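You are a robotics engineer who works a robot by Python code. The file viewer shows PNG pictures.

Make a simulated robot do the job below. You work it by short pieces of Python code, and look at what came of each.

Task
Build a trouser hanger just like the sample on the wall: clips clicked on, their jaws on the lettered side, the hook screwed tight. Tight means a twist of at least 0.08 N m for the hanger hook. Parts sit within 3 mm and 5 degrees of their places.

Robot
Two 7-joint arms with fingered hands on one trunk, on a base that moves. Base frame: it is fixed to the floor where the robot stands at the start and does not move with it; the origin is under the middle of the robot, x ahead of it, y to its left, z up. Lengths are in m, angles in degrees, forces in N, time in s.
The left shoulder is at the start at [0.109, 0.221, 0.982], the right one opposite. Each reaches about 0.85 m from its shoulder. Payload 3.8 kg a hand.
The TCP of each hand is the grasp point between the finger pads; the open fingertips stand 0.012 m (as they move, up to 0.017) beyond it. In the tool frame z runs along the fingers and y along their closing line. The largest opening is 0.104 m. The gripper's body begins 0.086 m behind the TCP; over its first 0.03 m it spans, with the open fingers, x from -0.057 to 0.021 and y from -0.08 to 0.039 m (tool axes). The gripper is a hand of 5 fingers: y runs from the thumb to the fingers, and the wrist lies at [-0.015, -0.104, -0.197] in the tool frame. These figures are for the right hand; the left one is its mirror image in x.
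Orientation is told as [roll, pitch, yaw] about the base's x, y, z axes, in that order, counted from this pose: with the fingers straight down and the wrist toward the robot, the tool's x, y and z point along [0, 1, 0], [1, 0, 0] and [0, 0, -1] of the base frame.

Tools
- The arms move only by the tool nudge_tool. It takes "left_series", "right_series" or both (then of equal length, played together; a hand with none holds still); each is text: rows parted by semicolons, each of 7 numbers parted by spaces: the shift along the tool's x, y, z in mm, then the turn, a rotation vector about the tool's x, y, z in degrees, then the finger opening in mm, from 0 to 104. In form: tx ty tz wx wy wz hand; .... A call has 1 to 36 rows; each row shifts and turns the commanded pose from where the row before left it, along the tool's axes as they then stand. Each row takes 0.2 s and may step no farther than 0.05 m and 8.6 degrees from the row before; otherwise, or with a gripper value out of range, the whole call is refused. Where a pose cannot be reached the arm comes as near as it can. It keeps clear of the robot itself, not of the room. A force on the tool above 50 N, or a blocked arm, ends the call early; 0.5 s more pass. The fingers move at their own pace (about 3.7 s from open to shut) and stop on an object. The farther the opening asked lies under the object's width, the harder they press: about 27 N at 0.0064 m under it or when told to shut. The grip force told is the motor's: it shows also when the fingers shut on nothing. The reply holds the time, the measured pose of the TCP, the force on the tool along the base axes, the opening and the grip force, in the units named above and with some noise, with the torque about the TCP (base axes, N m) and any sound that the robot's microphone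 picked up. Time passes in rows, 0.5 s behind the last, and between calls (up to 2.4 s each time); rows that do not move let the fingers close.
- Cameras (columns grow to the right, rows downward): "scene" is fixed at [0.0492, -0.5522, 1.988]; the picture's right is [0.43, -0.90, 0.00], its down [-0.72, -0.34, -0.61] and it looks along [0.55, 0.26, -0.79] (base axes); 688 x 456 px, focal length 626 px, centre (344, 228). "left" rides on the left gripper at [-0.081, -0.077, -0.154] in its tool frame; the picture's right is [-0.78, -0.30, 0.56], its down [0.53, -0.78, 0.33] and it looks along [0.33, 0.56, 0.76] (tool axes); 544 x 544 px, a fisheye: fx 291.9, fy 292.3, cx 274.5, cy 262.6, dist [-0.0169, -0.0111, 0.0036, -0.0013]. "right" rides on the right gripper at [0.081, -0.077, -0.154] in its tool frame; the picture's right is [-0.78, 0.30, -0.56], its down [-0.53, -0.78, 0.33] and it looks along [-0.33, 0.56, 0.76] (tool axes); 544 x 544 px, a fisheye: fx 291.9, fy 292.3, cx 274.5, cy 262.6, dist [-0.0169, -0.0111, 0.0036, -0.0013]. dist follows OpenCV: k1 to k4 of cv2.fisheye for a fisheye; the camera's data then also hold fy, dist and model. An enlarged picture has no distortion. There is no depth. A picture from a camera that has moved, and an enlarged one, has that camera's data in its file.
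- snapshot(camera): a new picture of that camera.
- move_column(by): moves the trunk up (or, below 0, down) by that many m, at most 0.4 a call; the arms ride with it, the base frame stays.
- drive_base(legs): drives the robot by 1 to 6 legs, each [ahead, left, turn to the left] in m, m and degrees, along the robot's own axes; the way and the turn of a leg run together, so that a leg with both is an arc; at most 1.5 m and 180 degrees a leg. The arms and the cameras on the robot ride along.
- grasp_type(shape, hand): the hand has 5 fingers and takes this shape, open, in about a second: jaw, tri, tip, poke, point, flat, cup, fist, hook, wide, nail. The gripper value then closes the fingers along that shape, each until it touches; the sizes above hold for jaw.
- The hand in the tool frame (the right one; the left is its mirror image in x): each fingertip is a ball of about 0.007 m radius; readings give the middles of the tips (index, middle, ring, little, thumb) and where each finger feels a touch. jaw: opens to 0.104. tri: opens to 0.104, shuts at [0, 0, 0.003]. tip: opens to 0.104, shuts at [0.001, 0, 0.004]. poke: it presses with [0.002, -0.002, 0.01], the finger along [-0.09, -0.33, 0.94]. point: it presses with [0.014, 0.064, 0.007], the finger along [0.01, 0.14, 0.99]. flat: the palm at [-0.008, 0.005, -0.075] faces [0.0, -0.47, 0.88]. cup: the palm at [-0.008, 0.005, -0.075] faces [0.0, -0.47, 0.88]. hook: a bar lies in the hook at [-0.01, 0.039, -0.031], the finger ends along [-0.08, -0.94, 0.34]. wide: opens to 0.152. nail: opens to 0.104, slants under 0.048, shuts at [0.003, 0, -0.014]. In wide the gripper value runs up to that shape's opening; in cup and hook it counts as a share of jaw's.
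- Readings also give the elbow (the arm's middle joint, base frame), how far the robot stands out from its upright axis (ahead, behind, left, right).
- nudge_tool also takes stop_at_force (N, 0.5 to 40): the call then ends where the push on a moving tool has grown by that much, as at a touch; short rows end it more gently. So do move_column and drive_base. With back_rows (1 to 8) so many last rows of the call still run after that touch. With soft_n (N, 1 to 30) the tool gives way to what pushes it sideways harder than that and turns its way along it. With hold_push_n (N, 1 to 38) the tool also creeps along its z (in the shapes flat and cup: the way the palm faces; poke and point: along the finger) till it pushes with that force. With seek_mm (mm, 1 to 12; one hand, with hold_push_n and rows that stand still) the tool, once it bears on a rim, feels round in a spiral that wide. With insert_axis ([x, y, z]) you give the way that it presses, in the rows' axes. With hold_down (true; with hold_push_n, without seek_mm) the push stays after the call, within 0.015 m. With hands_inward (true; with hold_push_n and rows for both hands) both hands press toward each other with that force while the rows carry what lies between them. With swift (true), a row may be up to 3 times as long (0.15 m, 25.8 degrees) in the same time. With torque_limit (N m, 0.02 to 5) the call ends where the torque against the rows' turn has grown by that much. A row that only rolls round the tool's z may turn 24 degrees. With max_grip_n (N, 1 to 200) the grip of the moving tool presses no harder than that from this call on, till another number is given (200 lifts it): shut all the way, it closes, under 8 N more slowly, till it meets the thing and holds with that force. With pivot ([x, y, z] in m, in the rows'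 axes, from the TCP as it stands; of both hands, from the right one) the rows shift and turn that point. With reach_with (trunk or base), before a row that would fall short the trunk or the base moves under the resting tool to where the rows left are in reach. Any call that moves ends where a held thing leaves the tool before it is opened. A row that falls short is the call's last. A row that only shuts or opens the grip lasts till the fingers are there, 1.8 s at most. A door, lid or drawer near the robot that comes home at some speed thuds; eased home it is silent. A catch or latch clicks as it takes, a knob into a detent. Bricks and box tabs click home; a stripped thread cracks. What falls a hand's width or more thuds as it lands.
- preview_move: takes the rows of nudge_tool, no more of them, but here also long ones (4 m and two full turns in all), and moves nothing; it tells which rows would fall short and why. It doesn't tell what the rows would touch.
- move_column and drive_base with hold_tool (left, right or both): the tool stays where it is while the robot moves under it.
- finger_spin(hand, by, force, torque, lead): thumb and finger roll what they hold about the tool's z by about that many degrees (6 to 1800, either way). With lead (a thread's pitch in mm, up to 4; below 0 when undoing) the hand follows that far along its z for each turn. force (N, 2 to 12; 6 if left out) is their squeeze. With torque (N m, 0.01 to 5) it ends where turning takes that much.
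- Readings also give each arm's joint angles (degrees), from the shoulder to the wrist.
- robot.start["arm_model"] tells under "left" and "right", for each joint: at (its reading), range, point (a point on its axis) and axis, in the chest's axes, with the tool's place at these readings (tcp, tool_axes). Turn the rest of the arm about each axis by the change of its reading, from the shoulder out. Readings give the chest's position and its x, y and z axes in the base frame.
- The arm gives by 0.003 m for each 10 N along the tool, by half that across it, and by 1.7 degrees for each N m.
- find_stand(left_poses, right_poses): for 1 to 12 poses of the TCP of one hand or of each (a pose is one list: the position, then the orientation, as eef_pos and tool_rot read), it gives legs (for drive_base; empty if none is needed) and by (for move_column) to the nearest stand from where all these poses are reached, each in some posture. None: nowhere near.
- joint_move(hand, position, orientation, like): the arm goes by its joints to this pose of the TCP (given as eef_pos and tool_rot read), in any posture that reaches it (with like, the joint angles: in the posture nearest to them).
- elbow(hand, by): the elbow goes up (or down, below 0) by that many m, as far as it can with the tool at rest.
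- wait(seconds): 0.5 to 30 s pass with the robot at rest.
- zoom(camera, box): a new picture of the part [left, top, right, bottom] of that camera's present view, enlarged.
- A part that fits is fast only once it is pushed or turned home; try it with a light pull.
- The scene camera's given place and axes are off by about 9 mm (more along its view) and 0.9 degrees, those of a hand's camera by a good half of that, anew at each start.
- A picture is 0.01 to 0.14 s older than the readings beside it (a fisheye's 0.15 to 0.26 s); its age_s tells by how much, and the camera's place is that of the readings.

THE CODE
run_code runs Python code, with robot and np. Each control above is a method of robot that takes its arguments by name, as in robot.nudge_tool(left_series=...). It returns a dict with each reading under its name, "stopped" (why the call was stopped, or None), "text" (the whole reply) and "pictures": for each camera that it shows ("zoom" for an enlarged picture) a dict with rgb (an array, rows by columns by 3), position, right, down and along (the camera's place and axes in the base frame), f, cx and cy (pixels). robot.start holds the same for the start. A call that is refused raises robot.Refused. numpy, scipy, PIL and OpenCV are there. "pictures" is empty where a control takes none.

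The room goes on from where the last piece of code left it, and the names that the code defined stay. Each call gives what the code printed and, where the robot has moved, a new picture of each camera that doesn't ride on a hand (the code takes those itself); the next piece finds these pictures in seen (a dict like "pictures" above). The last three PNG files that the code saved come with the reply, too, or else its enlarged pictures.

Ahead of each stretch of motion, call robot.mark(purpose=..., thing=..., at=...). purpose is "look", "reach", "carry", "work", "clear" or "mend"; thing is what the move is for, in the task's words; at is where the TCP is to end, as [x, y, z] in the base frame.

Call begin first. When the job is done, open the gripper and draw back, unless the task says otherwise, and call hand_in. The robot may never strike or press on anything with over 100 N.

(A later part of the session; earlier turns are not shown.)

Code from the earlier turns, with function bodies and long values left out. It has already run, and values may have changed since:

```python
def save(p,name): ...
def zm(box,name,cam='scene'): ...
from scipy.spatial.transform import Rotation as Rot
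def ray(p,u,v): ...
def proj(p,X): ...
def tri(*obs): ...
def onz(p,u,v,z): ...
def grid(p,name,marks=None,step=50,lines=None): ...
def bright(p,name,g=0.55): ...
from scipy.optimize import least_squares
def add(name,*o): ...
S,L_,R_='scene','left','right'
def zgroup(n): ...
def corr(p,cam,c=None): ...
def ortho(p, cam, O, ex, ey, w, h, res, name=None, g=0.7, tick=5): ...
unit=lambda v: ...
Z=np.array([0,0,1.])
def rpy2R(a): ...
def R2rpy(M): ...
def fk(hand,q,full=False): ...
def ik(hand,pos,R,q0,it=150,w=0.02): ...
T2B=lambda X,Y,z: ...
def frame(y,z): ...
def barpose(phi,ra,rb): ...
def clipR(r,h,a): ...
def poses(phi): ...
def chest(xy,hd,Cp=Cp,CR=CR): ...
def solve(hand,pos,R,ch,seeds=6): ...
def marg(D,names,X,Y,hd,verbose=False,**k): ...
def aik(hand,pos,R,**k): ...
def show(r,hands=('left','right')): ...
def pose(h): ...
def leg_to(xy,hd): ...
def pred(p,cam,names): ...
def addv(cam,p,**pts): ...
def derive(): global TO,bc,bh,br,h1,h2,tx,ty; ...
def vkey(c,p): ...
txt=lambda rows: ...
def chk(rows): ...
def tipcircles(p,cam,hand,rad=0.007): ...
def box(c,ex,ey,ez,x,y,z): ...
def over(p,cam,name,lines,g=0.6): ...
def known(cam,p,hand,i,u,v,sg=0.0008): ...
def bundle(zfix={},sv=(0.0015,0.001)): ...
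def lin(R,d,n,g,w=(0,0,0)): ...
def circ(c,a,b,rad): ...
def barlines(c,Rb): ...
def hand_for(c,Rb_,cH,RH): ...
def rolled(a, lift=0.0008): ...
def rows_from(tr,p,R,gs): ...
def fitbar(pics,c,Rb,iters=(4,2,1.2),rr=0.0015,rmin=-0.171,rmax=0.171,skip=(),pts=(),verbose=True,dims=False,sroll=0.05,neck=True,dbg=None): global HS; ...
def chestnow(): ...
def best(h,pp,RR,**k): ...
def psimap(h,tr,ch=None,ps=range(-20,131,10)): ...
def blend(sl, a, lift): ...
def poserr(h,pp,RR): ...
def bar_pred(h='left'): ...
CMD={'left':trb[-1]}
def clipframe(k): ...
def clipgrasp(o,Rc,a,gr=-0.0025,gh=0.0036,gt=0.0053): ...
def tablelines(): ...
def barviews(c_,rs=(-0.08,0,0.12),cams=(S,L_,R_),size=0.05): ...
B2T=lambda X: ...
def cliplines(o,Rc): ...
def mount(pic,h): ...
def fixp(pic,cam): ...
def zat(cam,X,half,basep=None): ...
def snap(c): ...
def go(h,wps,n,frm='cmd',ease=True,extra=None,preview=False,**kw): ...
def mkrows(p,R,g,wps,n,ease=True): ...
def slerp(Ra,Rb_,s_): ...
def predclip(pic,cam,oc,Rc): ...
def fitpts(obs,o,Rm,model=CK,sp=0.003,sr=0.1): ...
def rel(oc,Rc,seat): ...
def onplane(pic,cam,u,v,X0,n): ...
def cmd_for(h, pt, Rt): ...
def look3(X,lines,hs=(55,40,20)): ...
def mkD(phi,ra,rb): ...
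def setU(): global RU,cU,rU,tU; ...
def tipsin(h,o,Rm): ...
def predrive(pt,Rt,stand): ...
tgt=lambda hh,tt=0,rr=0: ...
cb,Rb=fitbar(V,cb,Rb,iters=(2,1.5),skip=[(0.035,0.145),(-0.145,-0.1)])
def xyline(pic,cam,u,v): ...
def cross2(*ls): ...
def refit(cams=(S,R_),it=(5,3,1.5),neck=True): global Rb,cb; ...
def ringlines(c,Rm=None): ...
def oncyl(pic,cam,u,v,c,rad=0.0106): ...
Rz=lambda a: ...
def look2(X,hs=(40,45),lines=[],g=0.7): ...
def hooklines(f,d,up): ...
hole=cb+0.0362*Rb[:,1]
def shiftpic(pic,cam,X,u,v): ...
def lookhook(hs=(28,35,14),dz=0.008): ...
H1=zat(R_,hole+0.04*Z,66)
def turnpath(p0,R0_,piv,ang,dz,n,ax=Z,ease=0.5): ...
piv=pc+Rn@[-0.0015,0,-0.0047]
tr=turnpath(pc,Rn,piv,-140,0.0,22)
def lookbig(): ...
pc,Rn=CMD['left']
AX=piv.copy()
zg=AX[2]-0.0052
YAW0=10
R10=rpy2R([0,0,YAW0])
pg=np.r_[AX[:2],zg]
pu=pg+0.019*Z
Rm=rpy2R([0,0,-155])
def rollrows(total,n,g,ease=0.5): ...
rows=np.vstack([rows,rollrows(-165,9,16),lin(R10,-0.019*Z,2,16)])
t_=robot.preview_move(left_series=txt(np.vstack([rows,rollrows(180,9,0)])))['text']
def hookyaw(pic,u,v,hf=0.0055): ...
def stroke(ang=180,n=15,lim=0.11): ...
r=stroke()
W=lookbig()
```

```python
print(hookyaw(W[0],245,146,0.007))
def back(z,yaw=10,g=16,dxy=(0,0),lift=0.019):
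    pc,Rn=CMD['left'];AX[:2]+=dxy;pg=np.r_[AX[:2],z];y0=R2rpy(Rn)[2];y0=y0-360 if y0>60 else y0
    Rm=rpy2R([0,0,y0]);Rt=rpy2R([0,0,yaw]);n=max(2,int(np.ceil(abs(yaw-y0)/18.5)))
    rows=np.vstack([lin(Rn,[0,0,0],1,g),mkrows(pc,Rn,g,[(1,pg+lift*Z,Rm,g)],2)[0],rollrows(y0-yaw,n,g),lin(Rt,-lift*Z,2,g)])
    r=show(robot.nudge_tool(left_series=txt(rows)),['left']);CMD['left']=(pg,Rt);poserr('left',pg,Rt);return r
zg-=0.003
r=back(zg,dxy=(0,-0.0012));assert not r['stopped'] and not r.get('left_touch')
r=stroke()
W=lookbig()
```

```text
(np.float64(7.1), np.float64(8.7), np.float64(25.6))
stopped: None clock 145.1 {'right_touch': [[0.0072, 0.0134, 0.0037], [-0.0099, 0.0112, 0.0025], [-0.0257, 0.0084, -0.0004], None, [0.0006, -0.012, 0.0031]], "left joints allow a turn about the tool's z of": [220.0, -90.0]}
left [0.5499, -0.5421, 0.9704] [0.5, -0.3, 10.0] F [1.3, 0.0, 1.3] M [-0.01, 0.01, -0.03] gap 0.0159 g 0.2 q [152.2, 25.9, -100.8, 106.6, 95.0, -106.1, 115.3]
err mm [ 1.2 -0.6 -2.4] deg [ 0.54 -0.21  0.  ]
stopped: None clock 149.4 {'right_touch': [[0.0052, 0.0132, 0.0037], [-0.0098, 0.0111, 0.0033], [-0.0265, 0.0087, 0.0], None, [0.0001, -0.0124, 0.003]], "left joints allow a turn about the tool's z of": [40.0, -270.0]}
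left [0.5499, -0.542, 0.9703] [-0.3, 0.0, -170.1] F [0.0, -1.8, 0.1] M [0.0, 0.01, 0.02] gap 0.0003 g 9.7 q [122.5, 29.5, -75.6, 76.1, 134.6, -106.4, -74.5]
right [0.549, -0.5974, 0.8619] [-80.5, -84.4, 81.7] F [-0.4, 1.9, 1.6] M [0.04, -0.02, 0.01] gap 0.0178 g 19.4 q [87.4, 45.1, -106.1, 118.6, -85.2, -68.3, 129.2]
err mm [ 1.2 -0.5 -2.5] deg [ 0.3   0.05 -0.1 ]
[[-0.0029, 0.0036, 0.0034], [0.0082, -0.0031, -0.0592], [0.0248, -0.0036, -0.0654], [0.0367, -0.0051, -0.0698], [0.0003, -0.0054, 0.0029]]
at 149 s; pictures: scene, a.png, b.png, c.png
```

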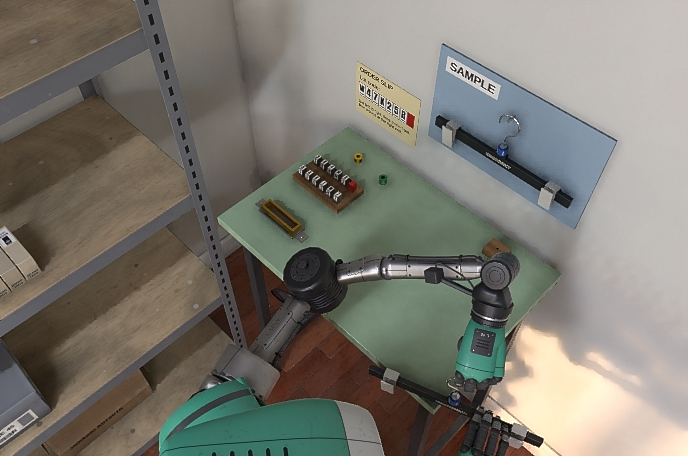

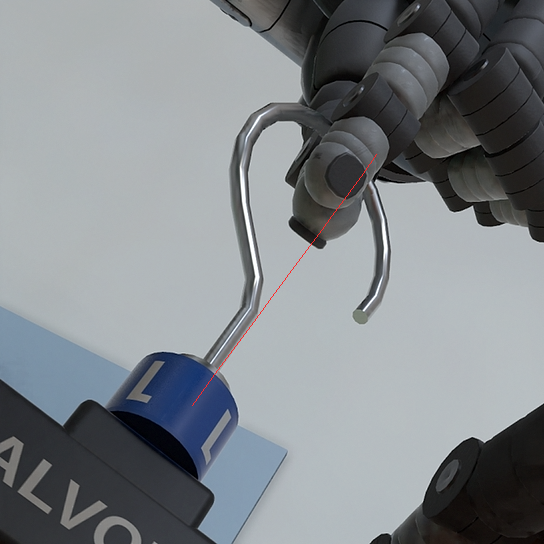

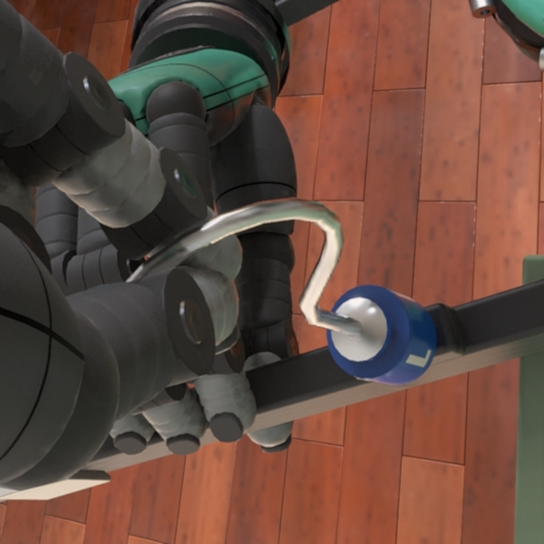

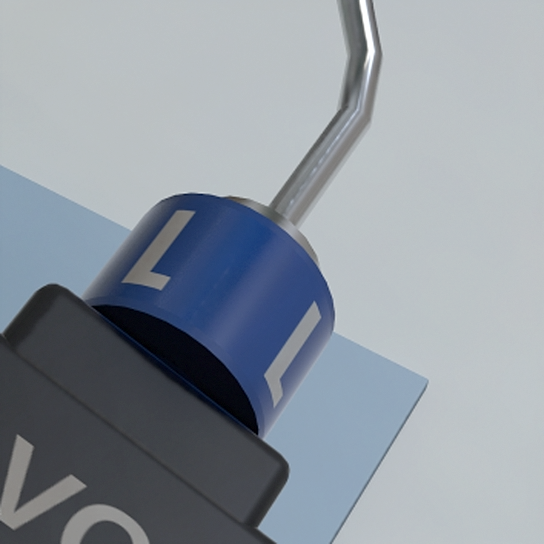

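```python
r=back(zg);assert not r['stopped'] and not r.get('left_touch')
V=refit(neck=False);hole=cb+0.0362*Rb[:,1];print(hole+0.081*Rb[:,1],AX)
def stroke(ang=180,n=15,lim=0.11,px=-0.0015):
    pc,Rn=CMD['left']
    rows=np.vstack([lin(Rn,[0,0,0],1,0),rollrows(ang,n,0)]);v=np.array([px,0,0])
    try: r=robot.nudge_tool(left_series=txt(rows),torque_limit=lim,pivot=v.tolist())
    except robot.Refused as e:
        print('refused',e);v*=0;r=robot.nudge_tool(left_series=txt(rows),torque_limit=lim)
    show(r);Re=Rn@Rz(ang);pe=pc+Rn@v-Re@v
    CMD['left']=(pe,Re) if not r['stopped'] else pose('left');poserr('left',pe,Re);return r
assert np.linalg.norm((hole+0.081*Rb[:,1]-AX)[:2])<0.004
r=stroke()
W=lookbig()
```

```text
stopped: None clock 153.5 {'right_touch': [[0.0053, 0.0128, 0.0043], [-0.0101, 0.0112, 0.0028], [-0.0259, 0.0091, 0.0006], None, [0.0003, -0.0121, 0.0028]], "left joints allow a turn about the tool's z of": [220.0, -90.0]}
left [0.5506, -0.5405, 0.9729] [0.0, -0.5, 9.8] F [0.4, -0.1, 0.0] M [-0.01, -0.04, 0.03] gap 0.0146 g 0.0 q [153.7, 25.8, -102.3, 107.0, 95.8, -104.7, 115.4]
err mm [1.9 1.  0.1] deg [ 0.09 -0.49 -0.2 ]
n [(28, 0.08), (35, 0.03), (18, 0.05), (24, 0.06), (27, 0.78), (29, 0.16), (22, 0.2), (19, 0.08)] neck 0 nan moved [ 0.   0.2 -0.4] [ 0.5  -0.34  0.07]
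bar in table [ 0.0273 -0.0201  0.8622] phi 19.6 chord -0.08130148423987742 -0.021329892228710262
[ 1.1873 -0.0046 -0.4457]
[ 0.5478 -0.5424  0.9794] [ 0.5487 -0.5415  0.981 ]
stopped: None clock 157.6 {'right_touch': [[0.0063, 0.0126, 0.004], [-0.0109, 0.0108, 0.0036], [-0.0263, 0.0097, -0.0015], None, [-0.0004, -0.0119, 0.003]], "left joints allow a turn about the tool's z of": [30.0, -270.0]}
left [0.5512, -0.544, 0.9726] [0.0, -0.2, -170.1] F [0.0, 1.3, -0.1] M [0.01, 0.01, -0.01] gap 0.0001 g 4.5 q [123.3, 29.3, -76.8, 75.6, 135.3, -105.8, -75.3]
right [0.5511, -0.5998, 0.861] [-79.3, -84.6, 80.4] F [1.1, -1.0, 0.1] M [0.09, 0.02, -0.07] gap 0.0178 g 20.1 q [87.3, 45.1, -106.1, 118.6, -85.0, -68.4, 129.2]
err mm [ 1.9  0.5 -0.2] deg [-0.03  0.2  -0.1 ]
at 158 s; pictures: scene, a.png, b.png, c.png
```

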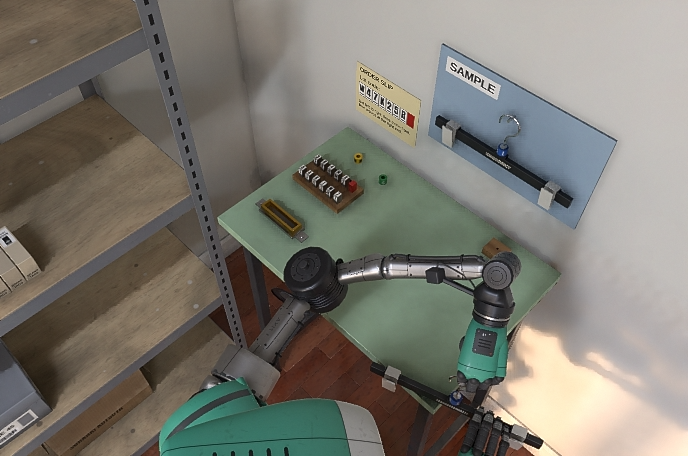

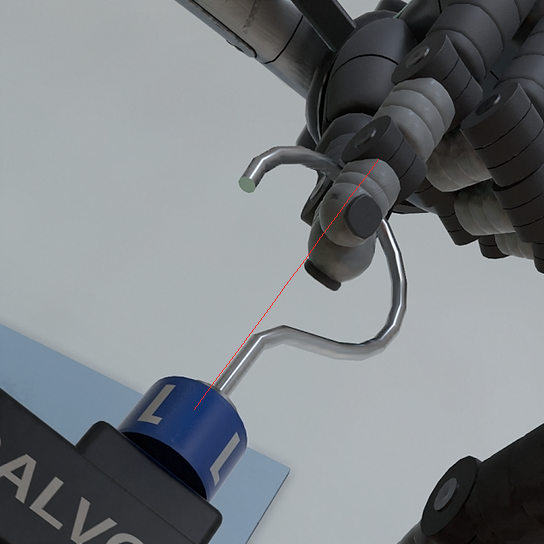

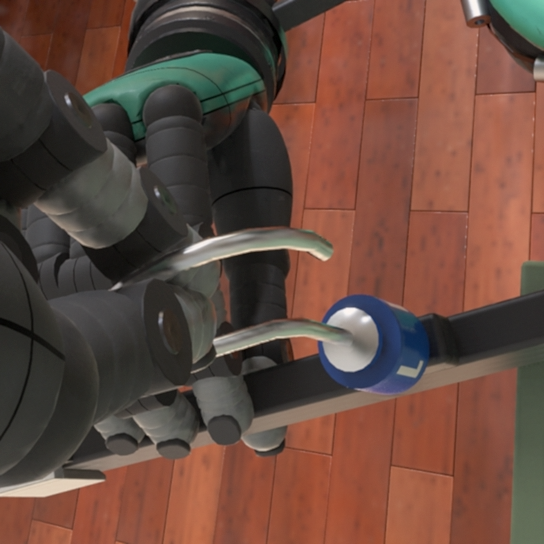

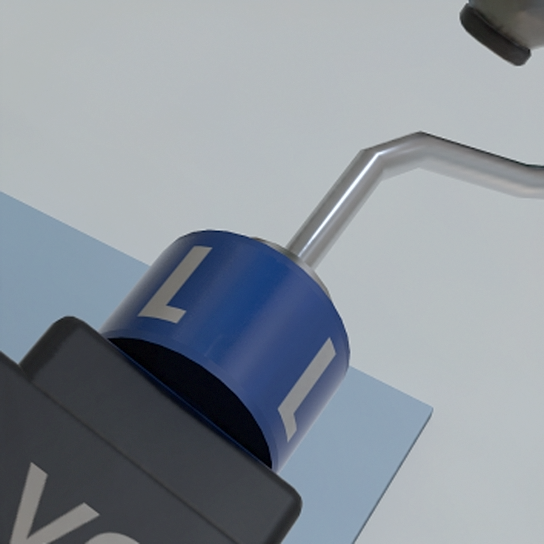

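```python
zg-=0.0005
r=back(zg,dxy=(-0.001,0));assert not r['stopped'] and not r.get('left_touch')
V=refit(neck=False);hole=cb+0.0362*Rb[:,1];print(hole+0.081*Rb[:,1],AX)
assert np.linalg.norm((hole+0.081*Rb[:,1]-AX)[:2])<0.0045
r=stroke(px=-0.0008)
W=lookbig()
```

```text
stopped: None clock 161.6 {'right_touch': [[0.0059, 0.0128, 0.0041], [-0.0109, 0.0118, 0.0031], [-0.0272, 0.0085, 0.0003], None, [-0.0003, -0.0117, 0.0037]], "left joints allow a turn about the tool's z of": [220.0, -90.0]}
left [0.5479, -0.5412, 0.9725] [0.2, 0.1, 9.9] F [-0.4, 0.2, 0.4] M [0.0, 0.0, -0.04] gap 0.0155 g 0.0 q [154.2, 25.7, -102.5, 106.9, 96.5, -104.5, 115.3]
err mm [0.2 0.3 0.2] deg [ 0.18  0.13 -0.1 ]
n [(28, 0.06), (36, 0.06), (18, 0.05), (24, 0.14), (22, 0.14), (28, 0.05), (20, 0.05), (18, 0.42)] neck 0 nan moved [ 0.2 -0.4 -0.8] [-0.81 -0.29 -0.12]
bar in table [ 0.0281 -0.02    0.8618] phi 19.3 chord -0.0849439603066089 -0.02123042395105655
[ 0.3786 -0.0019 -0.574 ]
[ 0.5503 -0.5429  0.979 ] [ 0.5477 -0.5415  0.981 ]
stopped: None clock 165.9 {'right_touch': [[0.0062, 0.0126, 0.0044], [-0.011, 0.0116, 0.003], [-0.0264, 0.0087, 0.0004], None, [-0.0003, -0.0119, 0.0025]], "left joints allow a turn about the tool's z of": [40.0, -270.0]}
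left [0.5495, -0.5426, 0.9707] [-0.2, 0.0, -170.3] F [0.1, -0.2, -0.3] M [0.0, 0.02, 0.02] gap 0.0 g 10.1 q [122.9, 29.4, -76.6, 76.0, 135.0, -105.8, -75.1]
right [0.5498, -0.5995, 0.862] [-80.3, -84.4, 81.2] F [0.0, 0.6, 2.5] M [0.03, 0.02, -0.01] gap 0.0182 g 21.9 q [87.2, 45.0, -106.2, 118.4, -85.2, -68.5, 129.4]
err mm [ 1.5  0.5 -1.6] deg [ 0.2   0.03 -0.3 ]
at 166 s; pictures: scene, a.png, b.png, c.png
```

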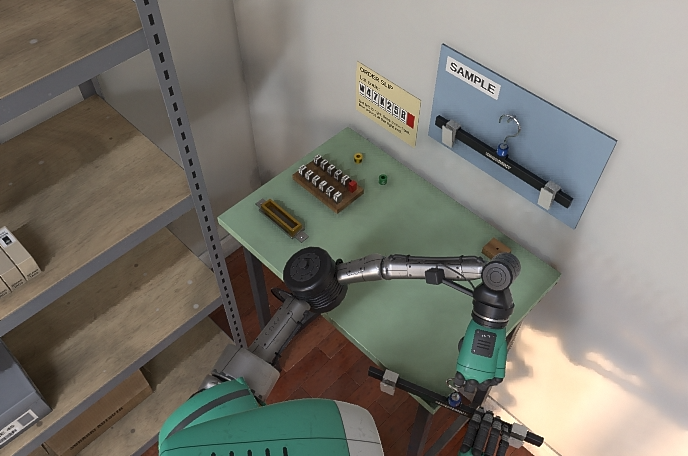

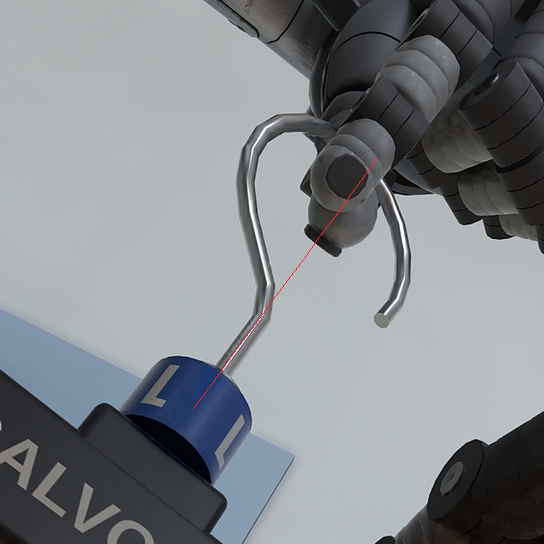

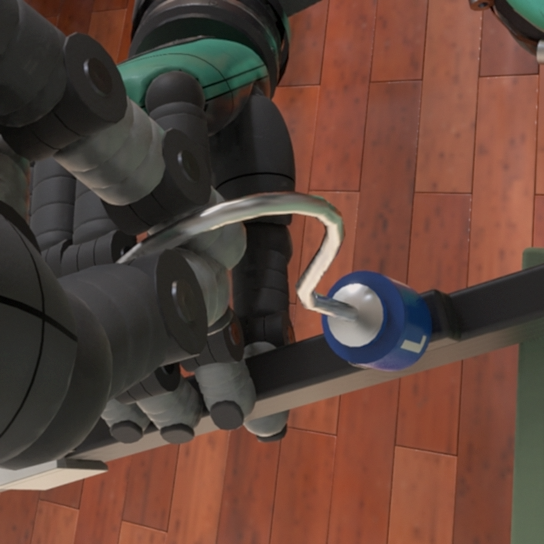

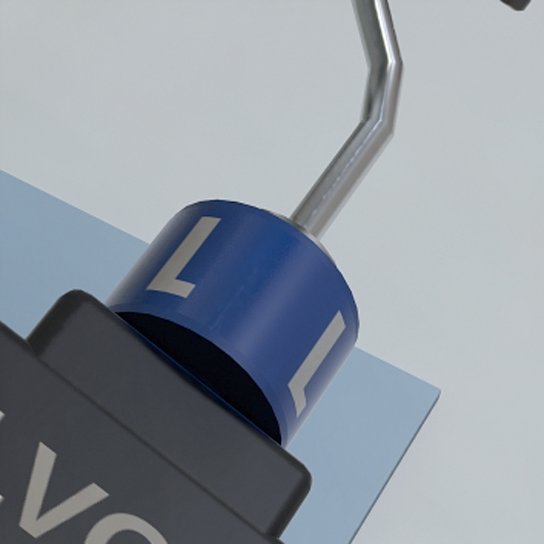

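```python
zg-=0.0005
r=back(zg,dxy=(0.0005,0));assert not r['stopped'] and not r.get('left_touch')
V=refit(neck=False);hole=cb+0.0362*Rb[:,1];print(hole+0.081*Rb[:,1],AX)
assert np.linalg.norm((hole+0.081*Rb[:,1]-AX)[:2])<0.0045
r=stroke(px=-0.0008)
W=lookbig()
```

```text
stopped: None clock 170.2 {'right_touch': [[0.0067, 0.0124, 0.0043], [-0.0107, 0.0105, 0.0033], [-0.0266, 0.0091, -0.0002], None, [0.0005, -0.0124, 0.0027]], "left joints allow a turn about the tool's z of": [220.0, -90.0]}
left [0.5497, -0.5418, 0.9717] [0.2, -0.1, 9.9] F [0.3, -0.7, 0.3] M [0.0, -0.03, -0.03] gap 0.0135 g 0.0 q [153.7, 25.8, -102.0, 106.8, 95.9, -105.0, 115.1]
err mm [ 1.5 -0.3 -0.1] deg [ 0.21 -0.06 -0.1 ]
n [(28, 0.03), (37, 0.04), (20, 0.06), (24, 0.19), (25, 0.15), (33, 0.06), (19, 0.06), (18, 0.59)] neck 0 nan moved [-0.1  0.7  2.1] [ 0.63  1.34 -0.05]
bar in table [ 0.0261 -0.0206  0.8625] phi 20.7 chord -0.07391541585620198 -0.02206326023245007
[ 1.0188 -0.0054 -0.6086]
[ 0.5469 -0.5429  0.9796] [ 0.5482 -0.5415  0.981 ]
stopped: None clock 174.3 {'right_touch': [[0.0074, 0.013, 0.004], [-0.0096, 0.0103, 0.0031], [-0.0274, 0.0087, -0.0002], None, [-0.0006, -0.0116, 0.0034]], "left joints allow a turn about the tool's z of": [40.0, -270.0]}
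left [0.5495, -0.5434, 0.97] [0.1, -0.1, -170.4] F [-0.3, -0.2, -0.3] M [-0.01, -0.02, 0.02] gap 0.0 g 10.1 q [123.0, 29.7, -76.5, 76.3, 135.1, -105.7, -75.2]
right [0.55, -0.6, 0.8616] [-79.4, -84.5, 80.4] F [-0.6, 1.0, 1.4] M [0.06, -0.01, 0.0] gap 0.0186 g 22.6 q [87.3, 45.1, -106.1, 118.6, -85.0, -68.4, 129.2]
err mm [ 1.  -0.3 -1.8] deg [-0.12  0.08 -0.4 ]
at 174 s; pictures: scene, a.png, b.png, c.png
```

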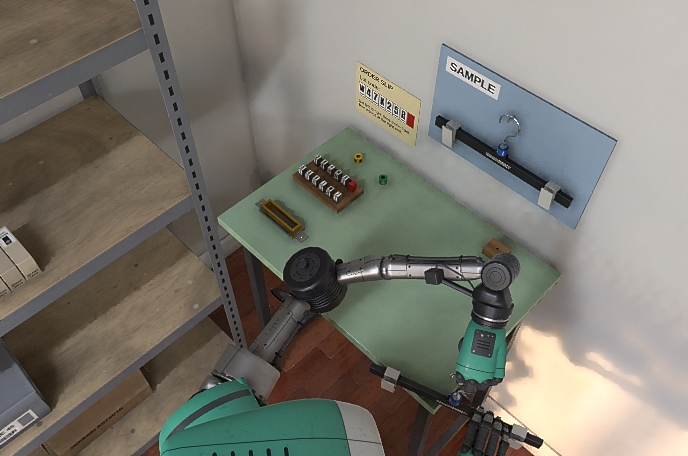

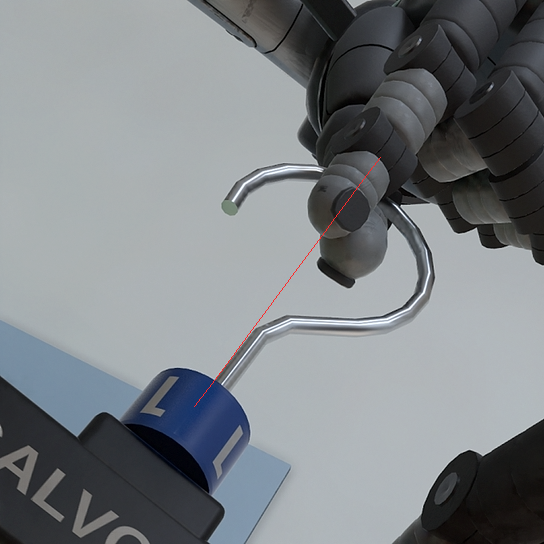

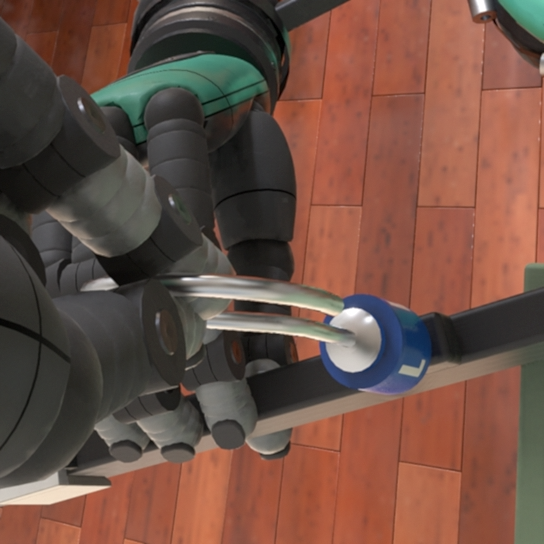

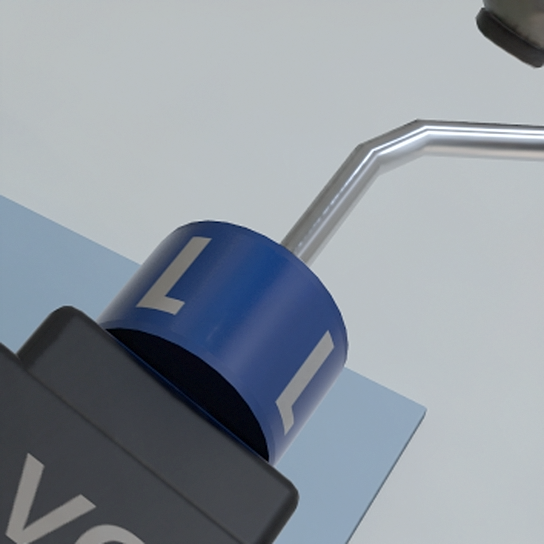

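```python
zg-=0.0005
r=back(zg,yaw=-12);assert not r['stopped'] and not r.get('left_touch')
V=refit(neck=False);hole=cb+0.0362*Rb[:,1];print(hole+0.081*Rb[:,1],AX)
W=lookhook(hs=(22,20,12),dz=0)
H1=zat(R_,hole+0.04*Z,66);over(H1,R_,'a.png',[[hole,hole+0.09*Rb[:,1]]],g=0.9)
```

```text
stopped: None clock 178.3 {'right_touch': [[0.0059, 0.0131, 0.0039], [-0.0112, 0.0103, 0.0033], [-0.0275, 0.0088, -0.0006], None, [0.0002, -0.0118, 0.0033]], "left joints allow a turn about the tool's z of": [200.0, -110.0]}
left [0.5501, -0.5416, 0.97] [0.3, 0.0, -12.2] F [-1.1, 0.0, -1.4] M [0.01, -0.02, -0.01] gap 0.0152 g 0.1 q [151.7, 34.3, -98.7, 114.2, 90.1, -95.6, 96.2]
err mm [ 1.9 -0.1 -1.3] deg [ 0.29 -0.06 -0.2 ]
n [(29, 0.06), (25, 0.06), (24, 0.04), (24, 0.18), (22, 0.21), (31, 0.07), (20, 0.07), (18, 0.66)] neck 0 nan moved [-0.  -0.2 -0.8] [ 0.09 -0.62 -0.12]
bar in table [ 0.0268 -0.0203  0.8623] phi 20.0 chord -0.07825731237163493 -0.021619690240088033
[ 1.1057 -0.0071 -0.7374]
[ 0.5475 -0.5431  0.9794] [ 0.5482 -0.5415  0.981 ]
right [[285.1, 241.9], [331.9, 177.2], [293.4, 248.5], [289.5, 237.2]]
left [[240.8, 344.1], [201.8, 332.6], [247.0, 338.7], [245.6, 351.1]]
scene [[338.2, 306.8], [350.6, 272.0], [346.5, 310.3], [335.4, 314.4]]
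at 178 s; pictures: scene, b.png, c.png, a.png
```

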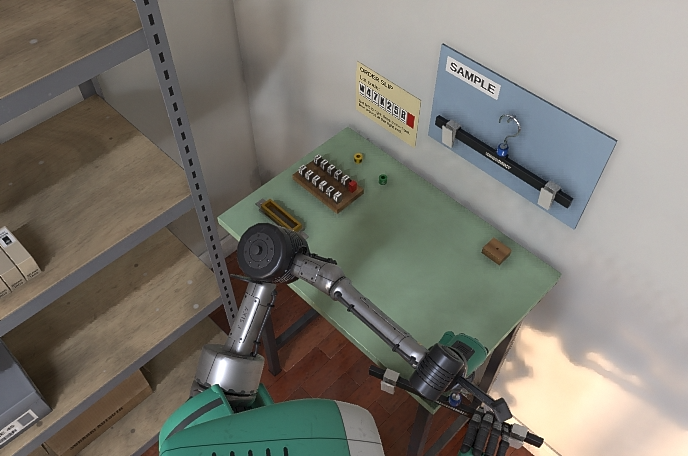

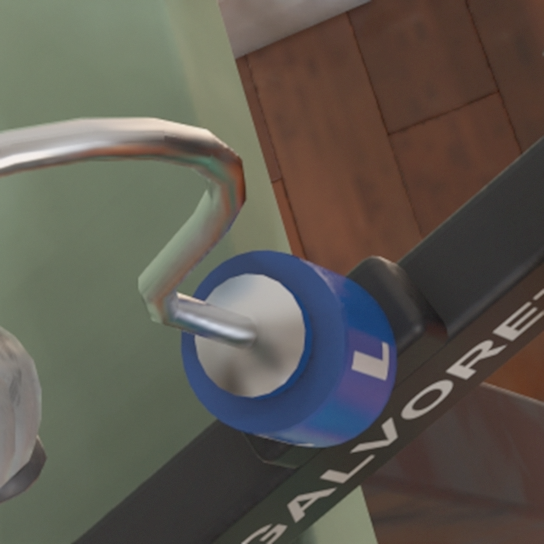

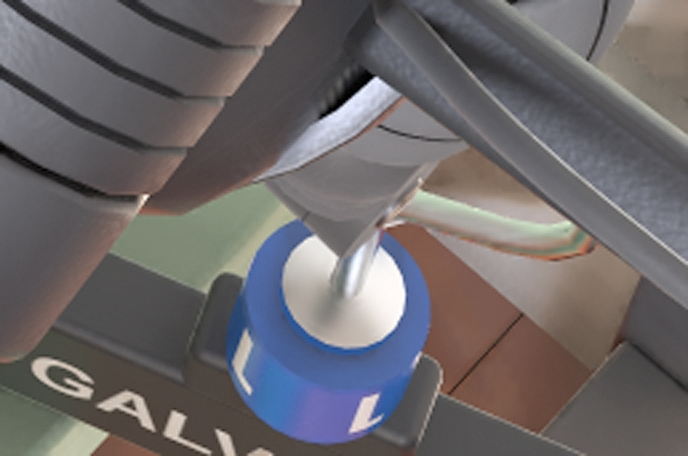

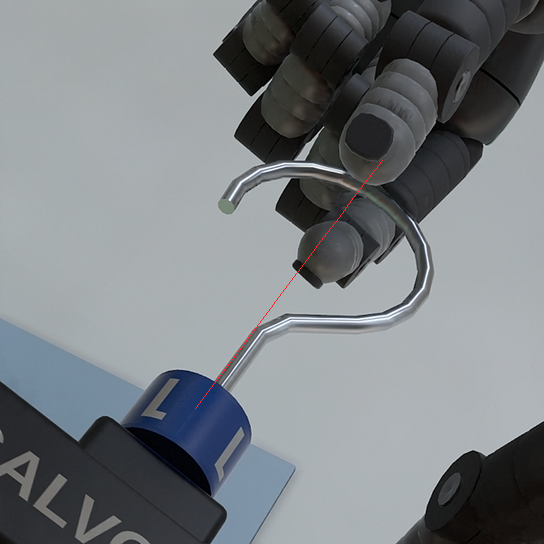

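```python
print(hookyaw(H1,227,207,0.003))
r=stroke(ang=158,n=15,px=-0.0008)
W=lookbig()
```

```text
(np.float64(-26.4), np.float64(5.1), np.float64(2.8))
stopped: None clock 182.4 {'right_touch': [[0.0046, 0.013, 0.004], [-0.0094, 0.011, 0.0027], [-0.0264, 0.0095, -0.0014], None, [0.0006, -0.0118, 0.0031]], "left joints allow a turn about the tool's z of": [40.0, -270.0]}
left [0.5483, -0.5423, 0.9702] [0.0, -0.3, -170.6] F [-0.1, -0.4, 0.3] M [-0.02, -0.03, -0.02] gap 0.0 g 4.5 q [122.1, 29.4, -75.4, 76.3, 134.4, -106.1, -74.8]
right [0.55, -0.5997, 0.8618] [-79.4, -84.3, 80.3] F [-1.0, 0.8, 0.9] M [0.07, 0.0, 0.01] gap 0.0187 g 23.5 q [87.3, 45.0, -106.2, 118.5, -85.1, -68.4, 129.2]
err mm [ 0.1  0.8 -1.1] deg [-0.05  0.3  -0.6 ]
at 182 s; pictures: scene, a.png, b.png, c.png
```

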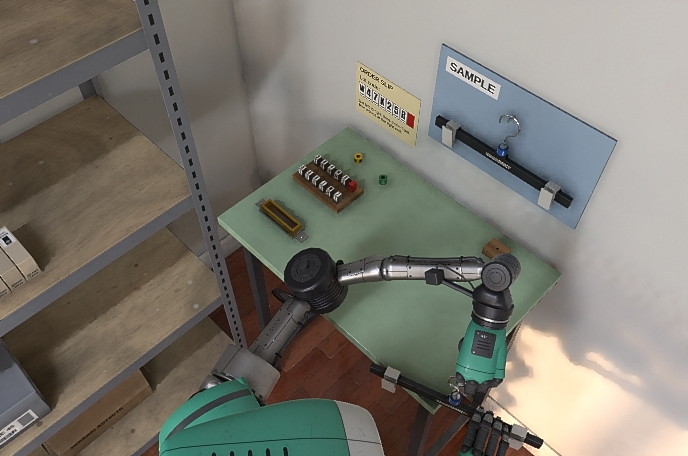

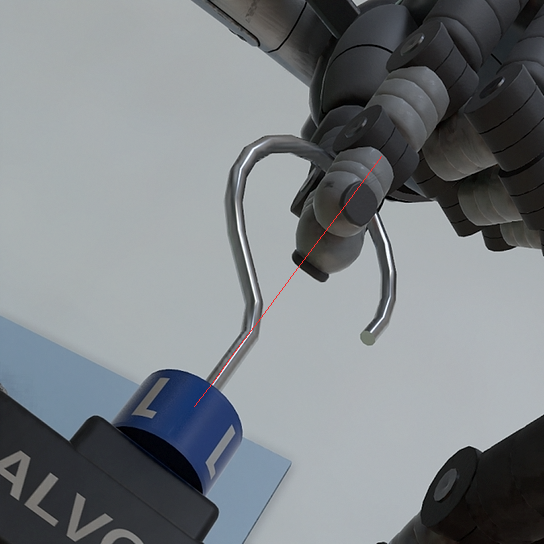

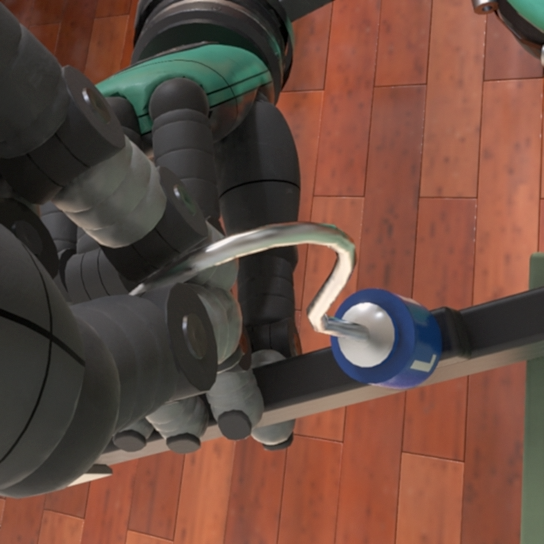

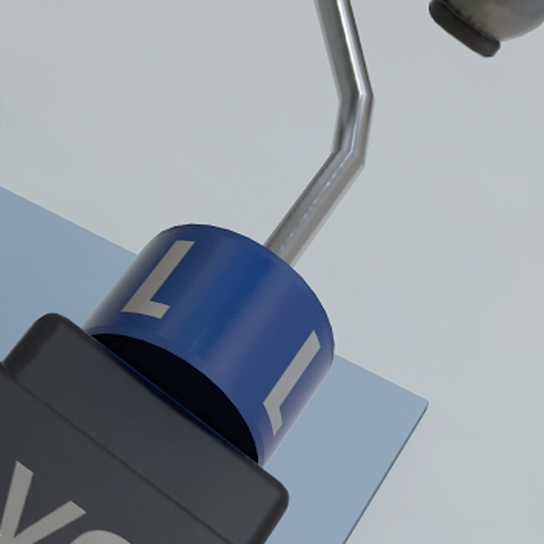

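```python
print(hookyaw(W[0],368,339,0.0025))
r=back(zg-0.003,yaw=-10,g=20,lift=0.022);assert not r['stopped'] and not r.get('left_touch')
V=refit(neck=False);hole=cb+0.0362*Rb[:,1];print(hole+0.066*Rb[:,1],AX)
print(r['left_fingertips'])
W=lookbig()
```

```text
(np.float64(-164.3), np.float64(-0.2), np.float64(4.5))
stopped: None clock 186.3 {'right_touch': [[0.0063, 0.0128, 0.0048], [-0.009, 0.0112, 0.0027], [-0.0267, 0.0088, -0.0012], None, [0.0004, -0.012, 0.0026]], "left joints allow a turn about the tool's z of": [200.0, -110.0]}
left [0.5478, -0.54, 0.9678] [0.1, -0.1, -10.2] F [0.6, -0.3, 0.0] M [0.02, 0.01, -0.03] gap 0.0224 g 0.0 q [150.0, 33.8, -97.4, 114.3, 89.3, -97.5, 98.8]
err mm [-0.4  1.5 -0.5] deg [ 0.08 -0.12 -0.2 ]
n [(28, 0.04), (22, 0.08), (24, 0.05), (24, 0.18), (21, 0.18), (29, 0.03), (20, 0.08), (18, 0.48)] neck 0 nan moved [ 0.   0.2 -1.2] [-0.2  -1.06  0.23]
bar in table [ 0.0279 -0.02    0.8625] phi 19.0 chord -0.08583661503498852 -0.021102496142366287
[ 0.8971 -0.0041 -0.5275]
[ 0.5493 -0.5425  0.9647] [ 0.5482 -0.5415  0.981 ]
[[-0.0004, 0.0168, 0.003], [0.009, -0.0027, -0.0467], [0.0255, -0.0072, -0.055], [0.0368, -0.0088, -0.0625], [-0.0004, -0.0178, 0.0029]]
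at 186 s; pictures: scene, a.png, b.png, c.png
```

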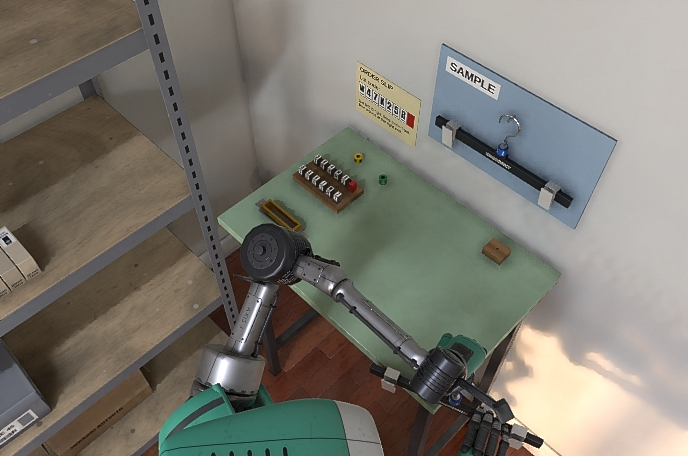

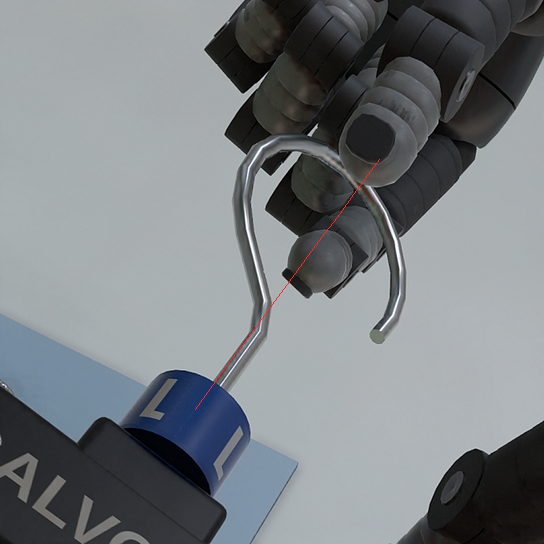

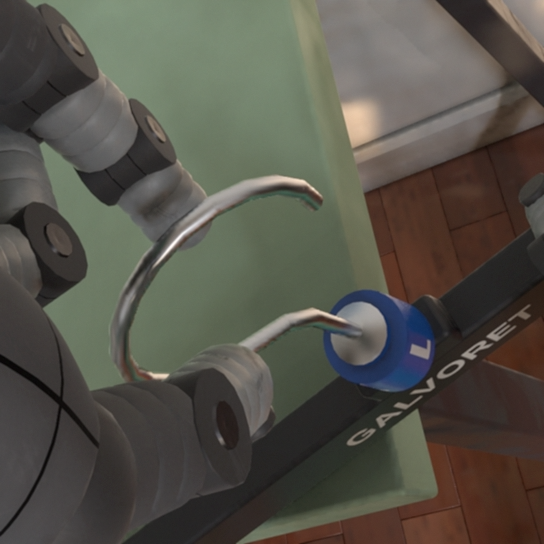

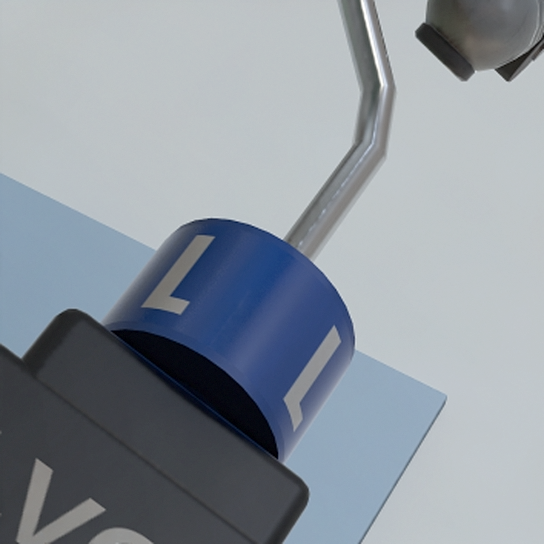

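```python
pc,Rn=CMD['left'];d=np.array([0.0008,-0.0012,0]);AX+=d
rows=np.vstack([lin(Rn,d,1,20,(0,0,6)),rollrows(24,3,20,0),rollrows(130,26,20,0)])
r=show(robot.nudge_tool(left_series=txt(rows),torque_limit=0.10));CMD['left']=(pc+d,Rn@Rz(160)) if not r['stopped'] else pose('left');print(r['left_fingertips'],r.get('heard'))
V=refit(neck=False,it=(10,5,2,1.5));hole=cb+0.0362*Rb[:,1]
W=lookbig()
```

```text
stopped: None clock 192.8 {'left_touch': [[-0.0067, 0.0161, -0.0022], None, None, None, None], 'right_touch': [[0.0062, 0.0137, 0.004], [-0.0094, 0.0117, 0.0024], [-0.027, 0.0089, 0.0003], None, [-0.0003, -0.0119, 0.0025]], "left joints allow a turn about the tool's z of": [40.0, -270.0]}
left [0.5506, -0.5415, 0.968] [0.0, 0.2, -170.5] F [0.7, -0.5, 0.1] M [-0.01, 0.01, 0.02] gap 0.0183 g 0.7 q [121.0, 29.6, -74.5, 76.8, 133.2, -106.3, -74.7]
right [0.5499, -0.5998, 0.8617] [-80.1, -84.4, 81.1] F [-0.2, -0.3, 0.9] M [0.02, 0.0, 0.0] gap 0.0184 g 22.5 q [87.1, 44.9, -106.2, 118.3, -85.2, -68.5, 129.4]
[[-0.001, 0.0142, 0.0024], [0.0088, -0.0031, -0.0518], [0.0244, -0.0066, -0.0595], [0.0366, -0.008, -0.0659], [-0.0014, -0.0142, 0.002]] None
n [(27, 0.08), (42, 0.05), (36, 0.04), (24, 0.21), (24, 0.22), (29, 0.07), (18, 0.09), (18, 0.43)] neck 0 nan moved [-0.1 -0.1  0.3] [ 0.13  0.24 -0.22]
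bar in table [ 0.0276 -0.02    0.8623] phi 19.2 chord -0.0839165052348862 -0.021159965419770315
[ 1.0265 -0.0066 -0.7407]
at 193 s; pictures: scene, a.png, b.png, c.png
```

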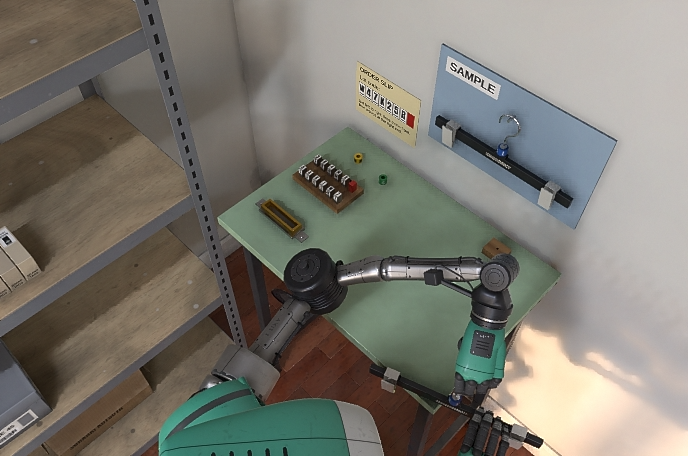

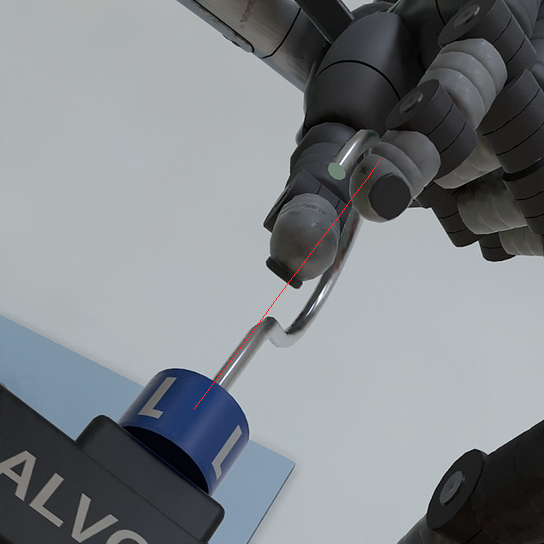

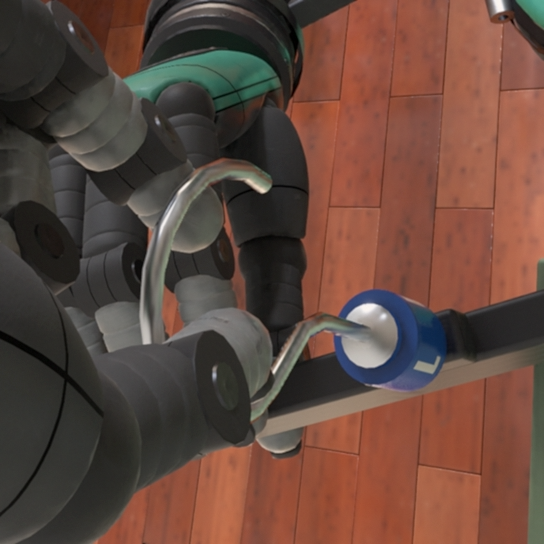

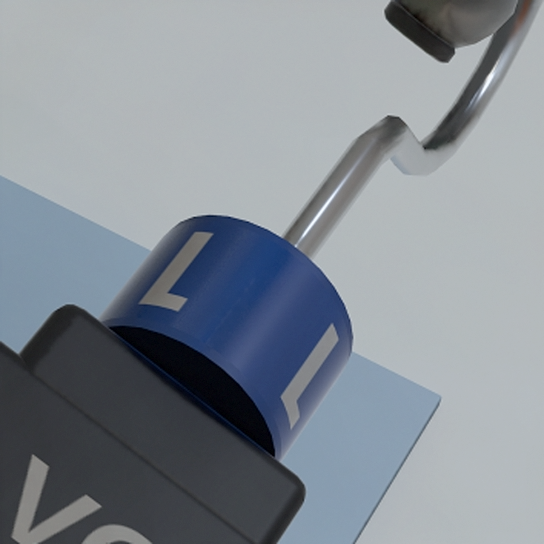

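```python
print(hookyaw(W[0],337,171,0.0025))
pc,Rn=CMD['left'];Rt=Rn@Rz(-194)
rows=np.vstack([rollrows(-10,1,22),lin(Rn,0.022*Z,2,22),rollrows(-184,10,22),lin(Rn,-0.0225*Z,2,22)])
t_=robot.preview_move(left_series=txt(rows))['text'];print(t_);assert t_.startswith('every')
r=show(robot.nudge_tool(left_series=txt(rows)),['left']);CMD['left']=(pc-0.0005*Z,Rt);poserr('left',*CMD['left']);print(r['left_fingertips'])
W=lookbig()
```

```text
(np.float64(72.9), np.float64(1.3), np.float64(0.8))
every row is in reach
left fingertips at the last pose, as now bent (base frame): [[0.563, -0.537, 0.964], [0.543, -0.535, 1.019], [0.534, -0.522, 1.027], [0.529, -0.512, 1.033], [0.536, -0.549, 0.965]]
stopped: None clock 196.2 {'right_touch': [[0.0067, 0.0132, 0.0041], [-0.01, 0.0113, 0.0026], [-0.027, 0.0091, 0.0], None, [0.0001, -0.0126, 0.0034]], "left joints allow a turn about the tool's z of": [230.0, -80.0]}
left [0.5502, -0.5417, 0.9671] [0.2, -0.4, 23.9] F [-0.4, 0.5, 0.1] M [0.01, 0.04, -0.04] gap 0.025 g 0.1 q [153.5, 21.0, -104.3, 101.5, 100.5, -109.9, 126.6]
err mm [ 1.2  1.  -0.7] deg [ 0.35 -0.28 -0.1 ]
[[0.0002, 0.0182, 0.0045], [0.0087, -0.0041, -0.0472], [0.0246, -0.0067, -0.0551], [0.0357, -0.0072, -0.0627], [-0.0002, -0.0196, 0.0025]]
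at 196 s; pictures: scene, a.png, b.png, c.png
```

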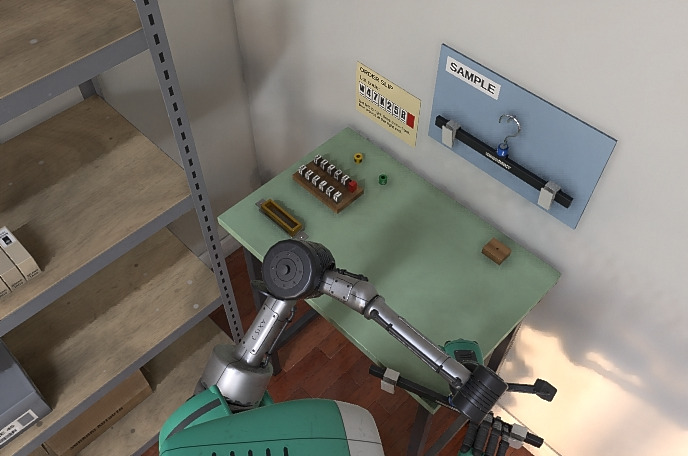

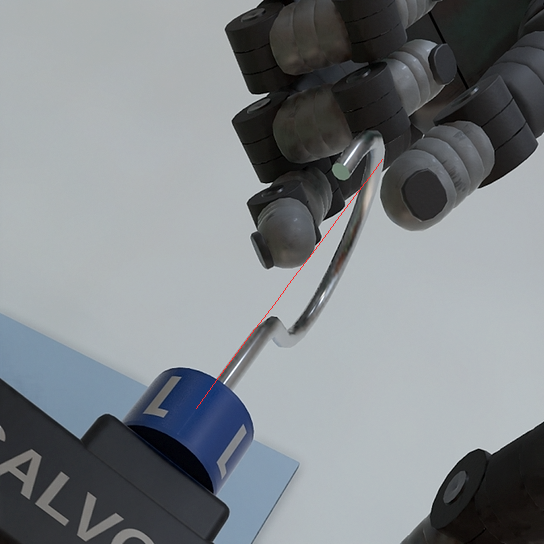

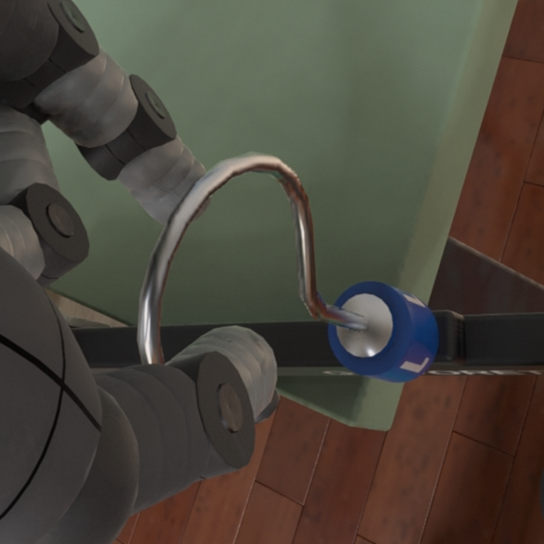

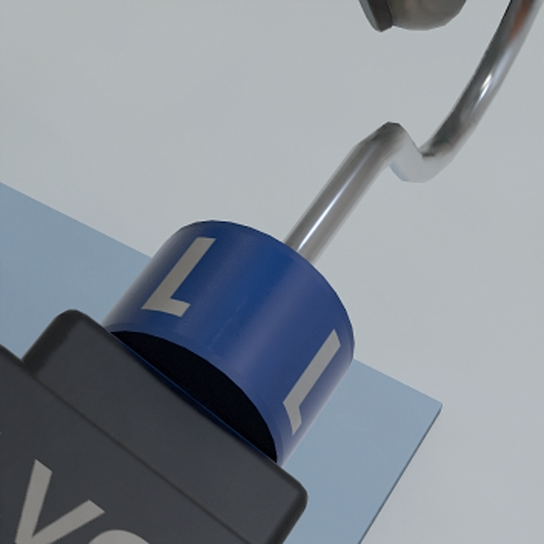

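```python
pc,Rn=CMD['left']
rows=np.vstack([rollrows(14,2,19,0),rollrows(165,33,19,0)])
r=show(robot.nudge_tool(left_series=txt(rows),torque_limit=0.10));CMD['left']=(pc,Rn@Rz(179)) if not r['stopped'] else pose('left');print(r['left_fingertips'],r.get('heard'))
V=refit(neck=False,it=(10,5,2,1.5));hole=cb+0.0362*Rb[:,1]
W=lookbig()
```

```text
stopped: stopped in row 8 (left hand): the held thing left the tool; the commanded pose is now the measured one clock 198.0 {'right_touch': [[0.0068, 0.0136, 0.0039], [-0.0099, 0.0105, 0.0033], [-0.0265, 0.009, -0.0007], None, [-0.0006, -0.0123, 0.0032]], "left joints allow a turn about the tool's z of": [190.0, -120.0], 'stopped in row 8 (left hand)': 'the held thing left the tool; the commanded pose is now the measured one'}
left [0.5496, -0.5429, 0.967] [0.4, -0.1, -16.5] F [0.0, 0.0, 0.4] M [-0.01, 0.0, -0.01] gap 0.0179 g 0.1 q [152.1, 35.6, -99.7, 115.5, 89.7, -92.3, 92.7]
right [0.5499, -0.5997, 0.8617] [-79.9, -84.3, 81.0] F [0.1, -0.9, 1.2] M [0.04, 0.02, -0.02] gap 0.0184 g 22.1 q [87.2, 45.0, -106.2, 118.3, -85.2, -68.5, 129.4]
[[-0.0007, 0.0168, 0.0041], [0.0081, -0.0046, -0.0478], [0.0237, -0.0067, -0.0562], [0.0355, -0.0087, -0.063], [0.0006, -0.0171, 0.0032]] None
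n [(25, 0.07), (25, 0.09), (29, 0.04), (24, 0.2), (24, 0.16), (30, 0.06), (19, 0.08), (18, 0.64)] neck 0 nan moved [-0.1 -0.   0.6] [-0.11  0.52  0.1 ]
bar in table [ 0.0271 -0.0201  0.8623] phi 19.7 chord -0.0801787309799131 -0.02135548731195337
[ 0.9267 -0.0051 -0.6288]
at 198 s; pictures: scene, a.png, b.png, c.png
```

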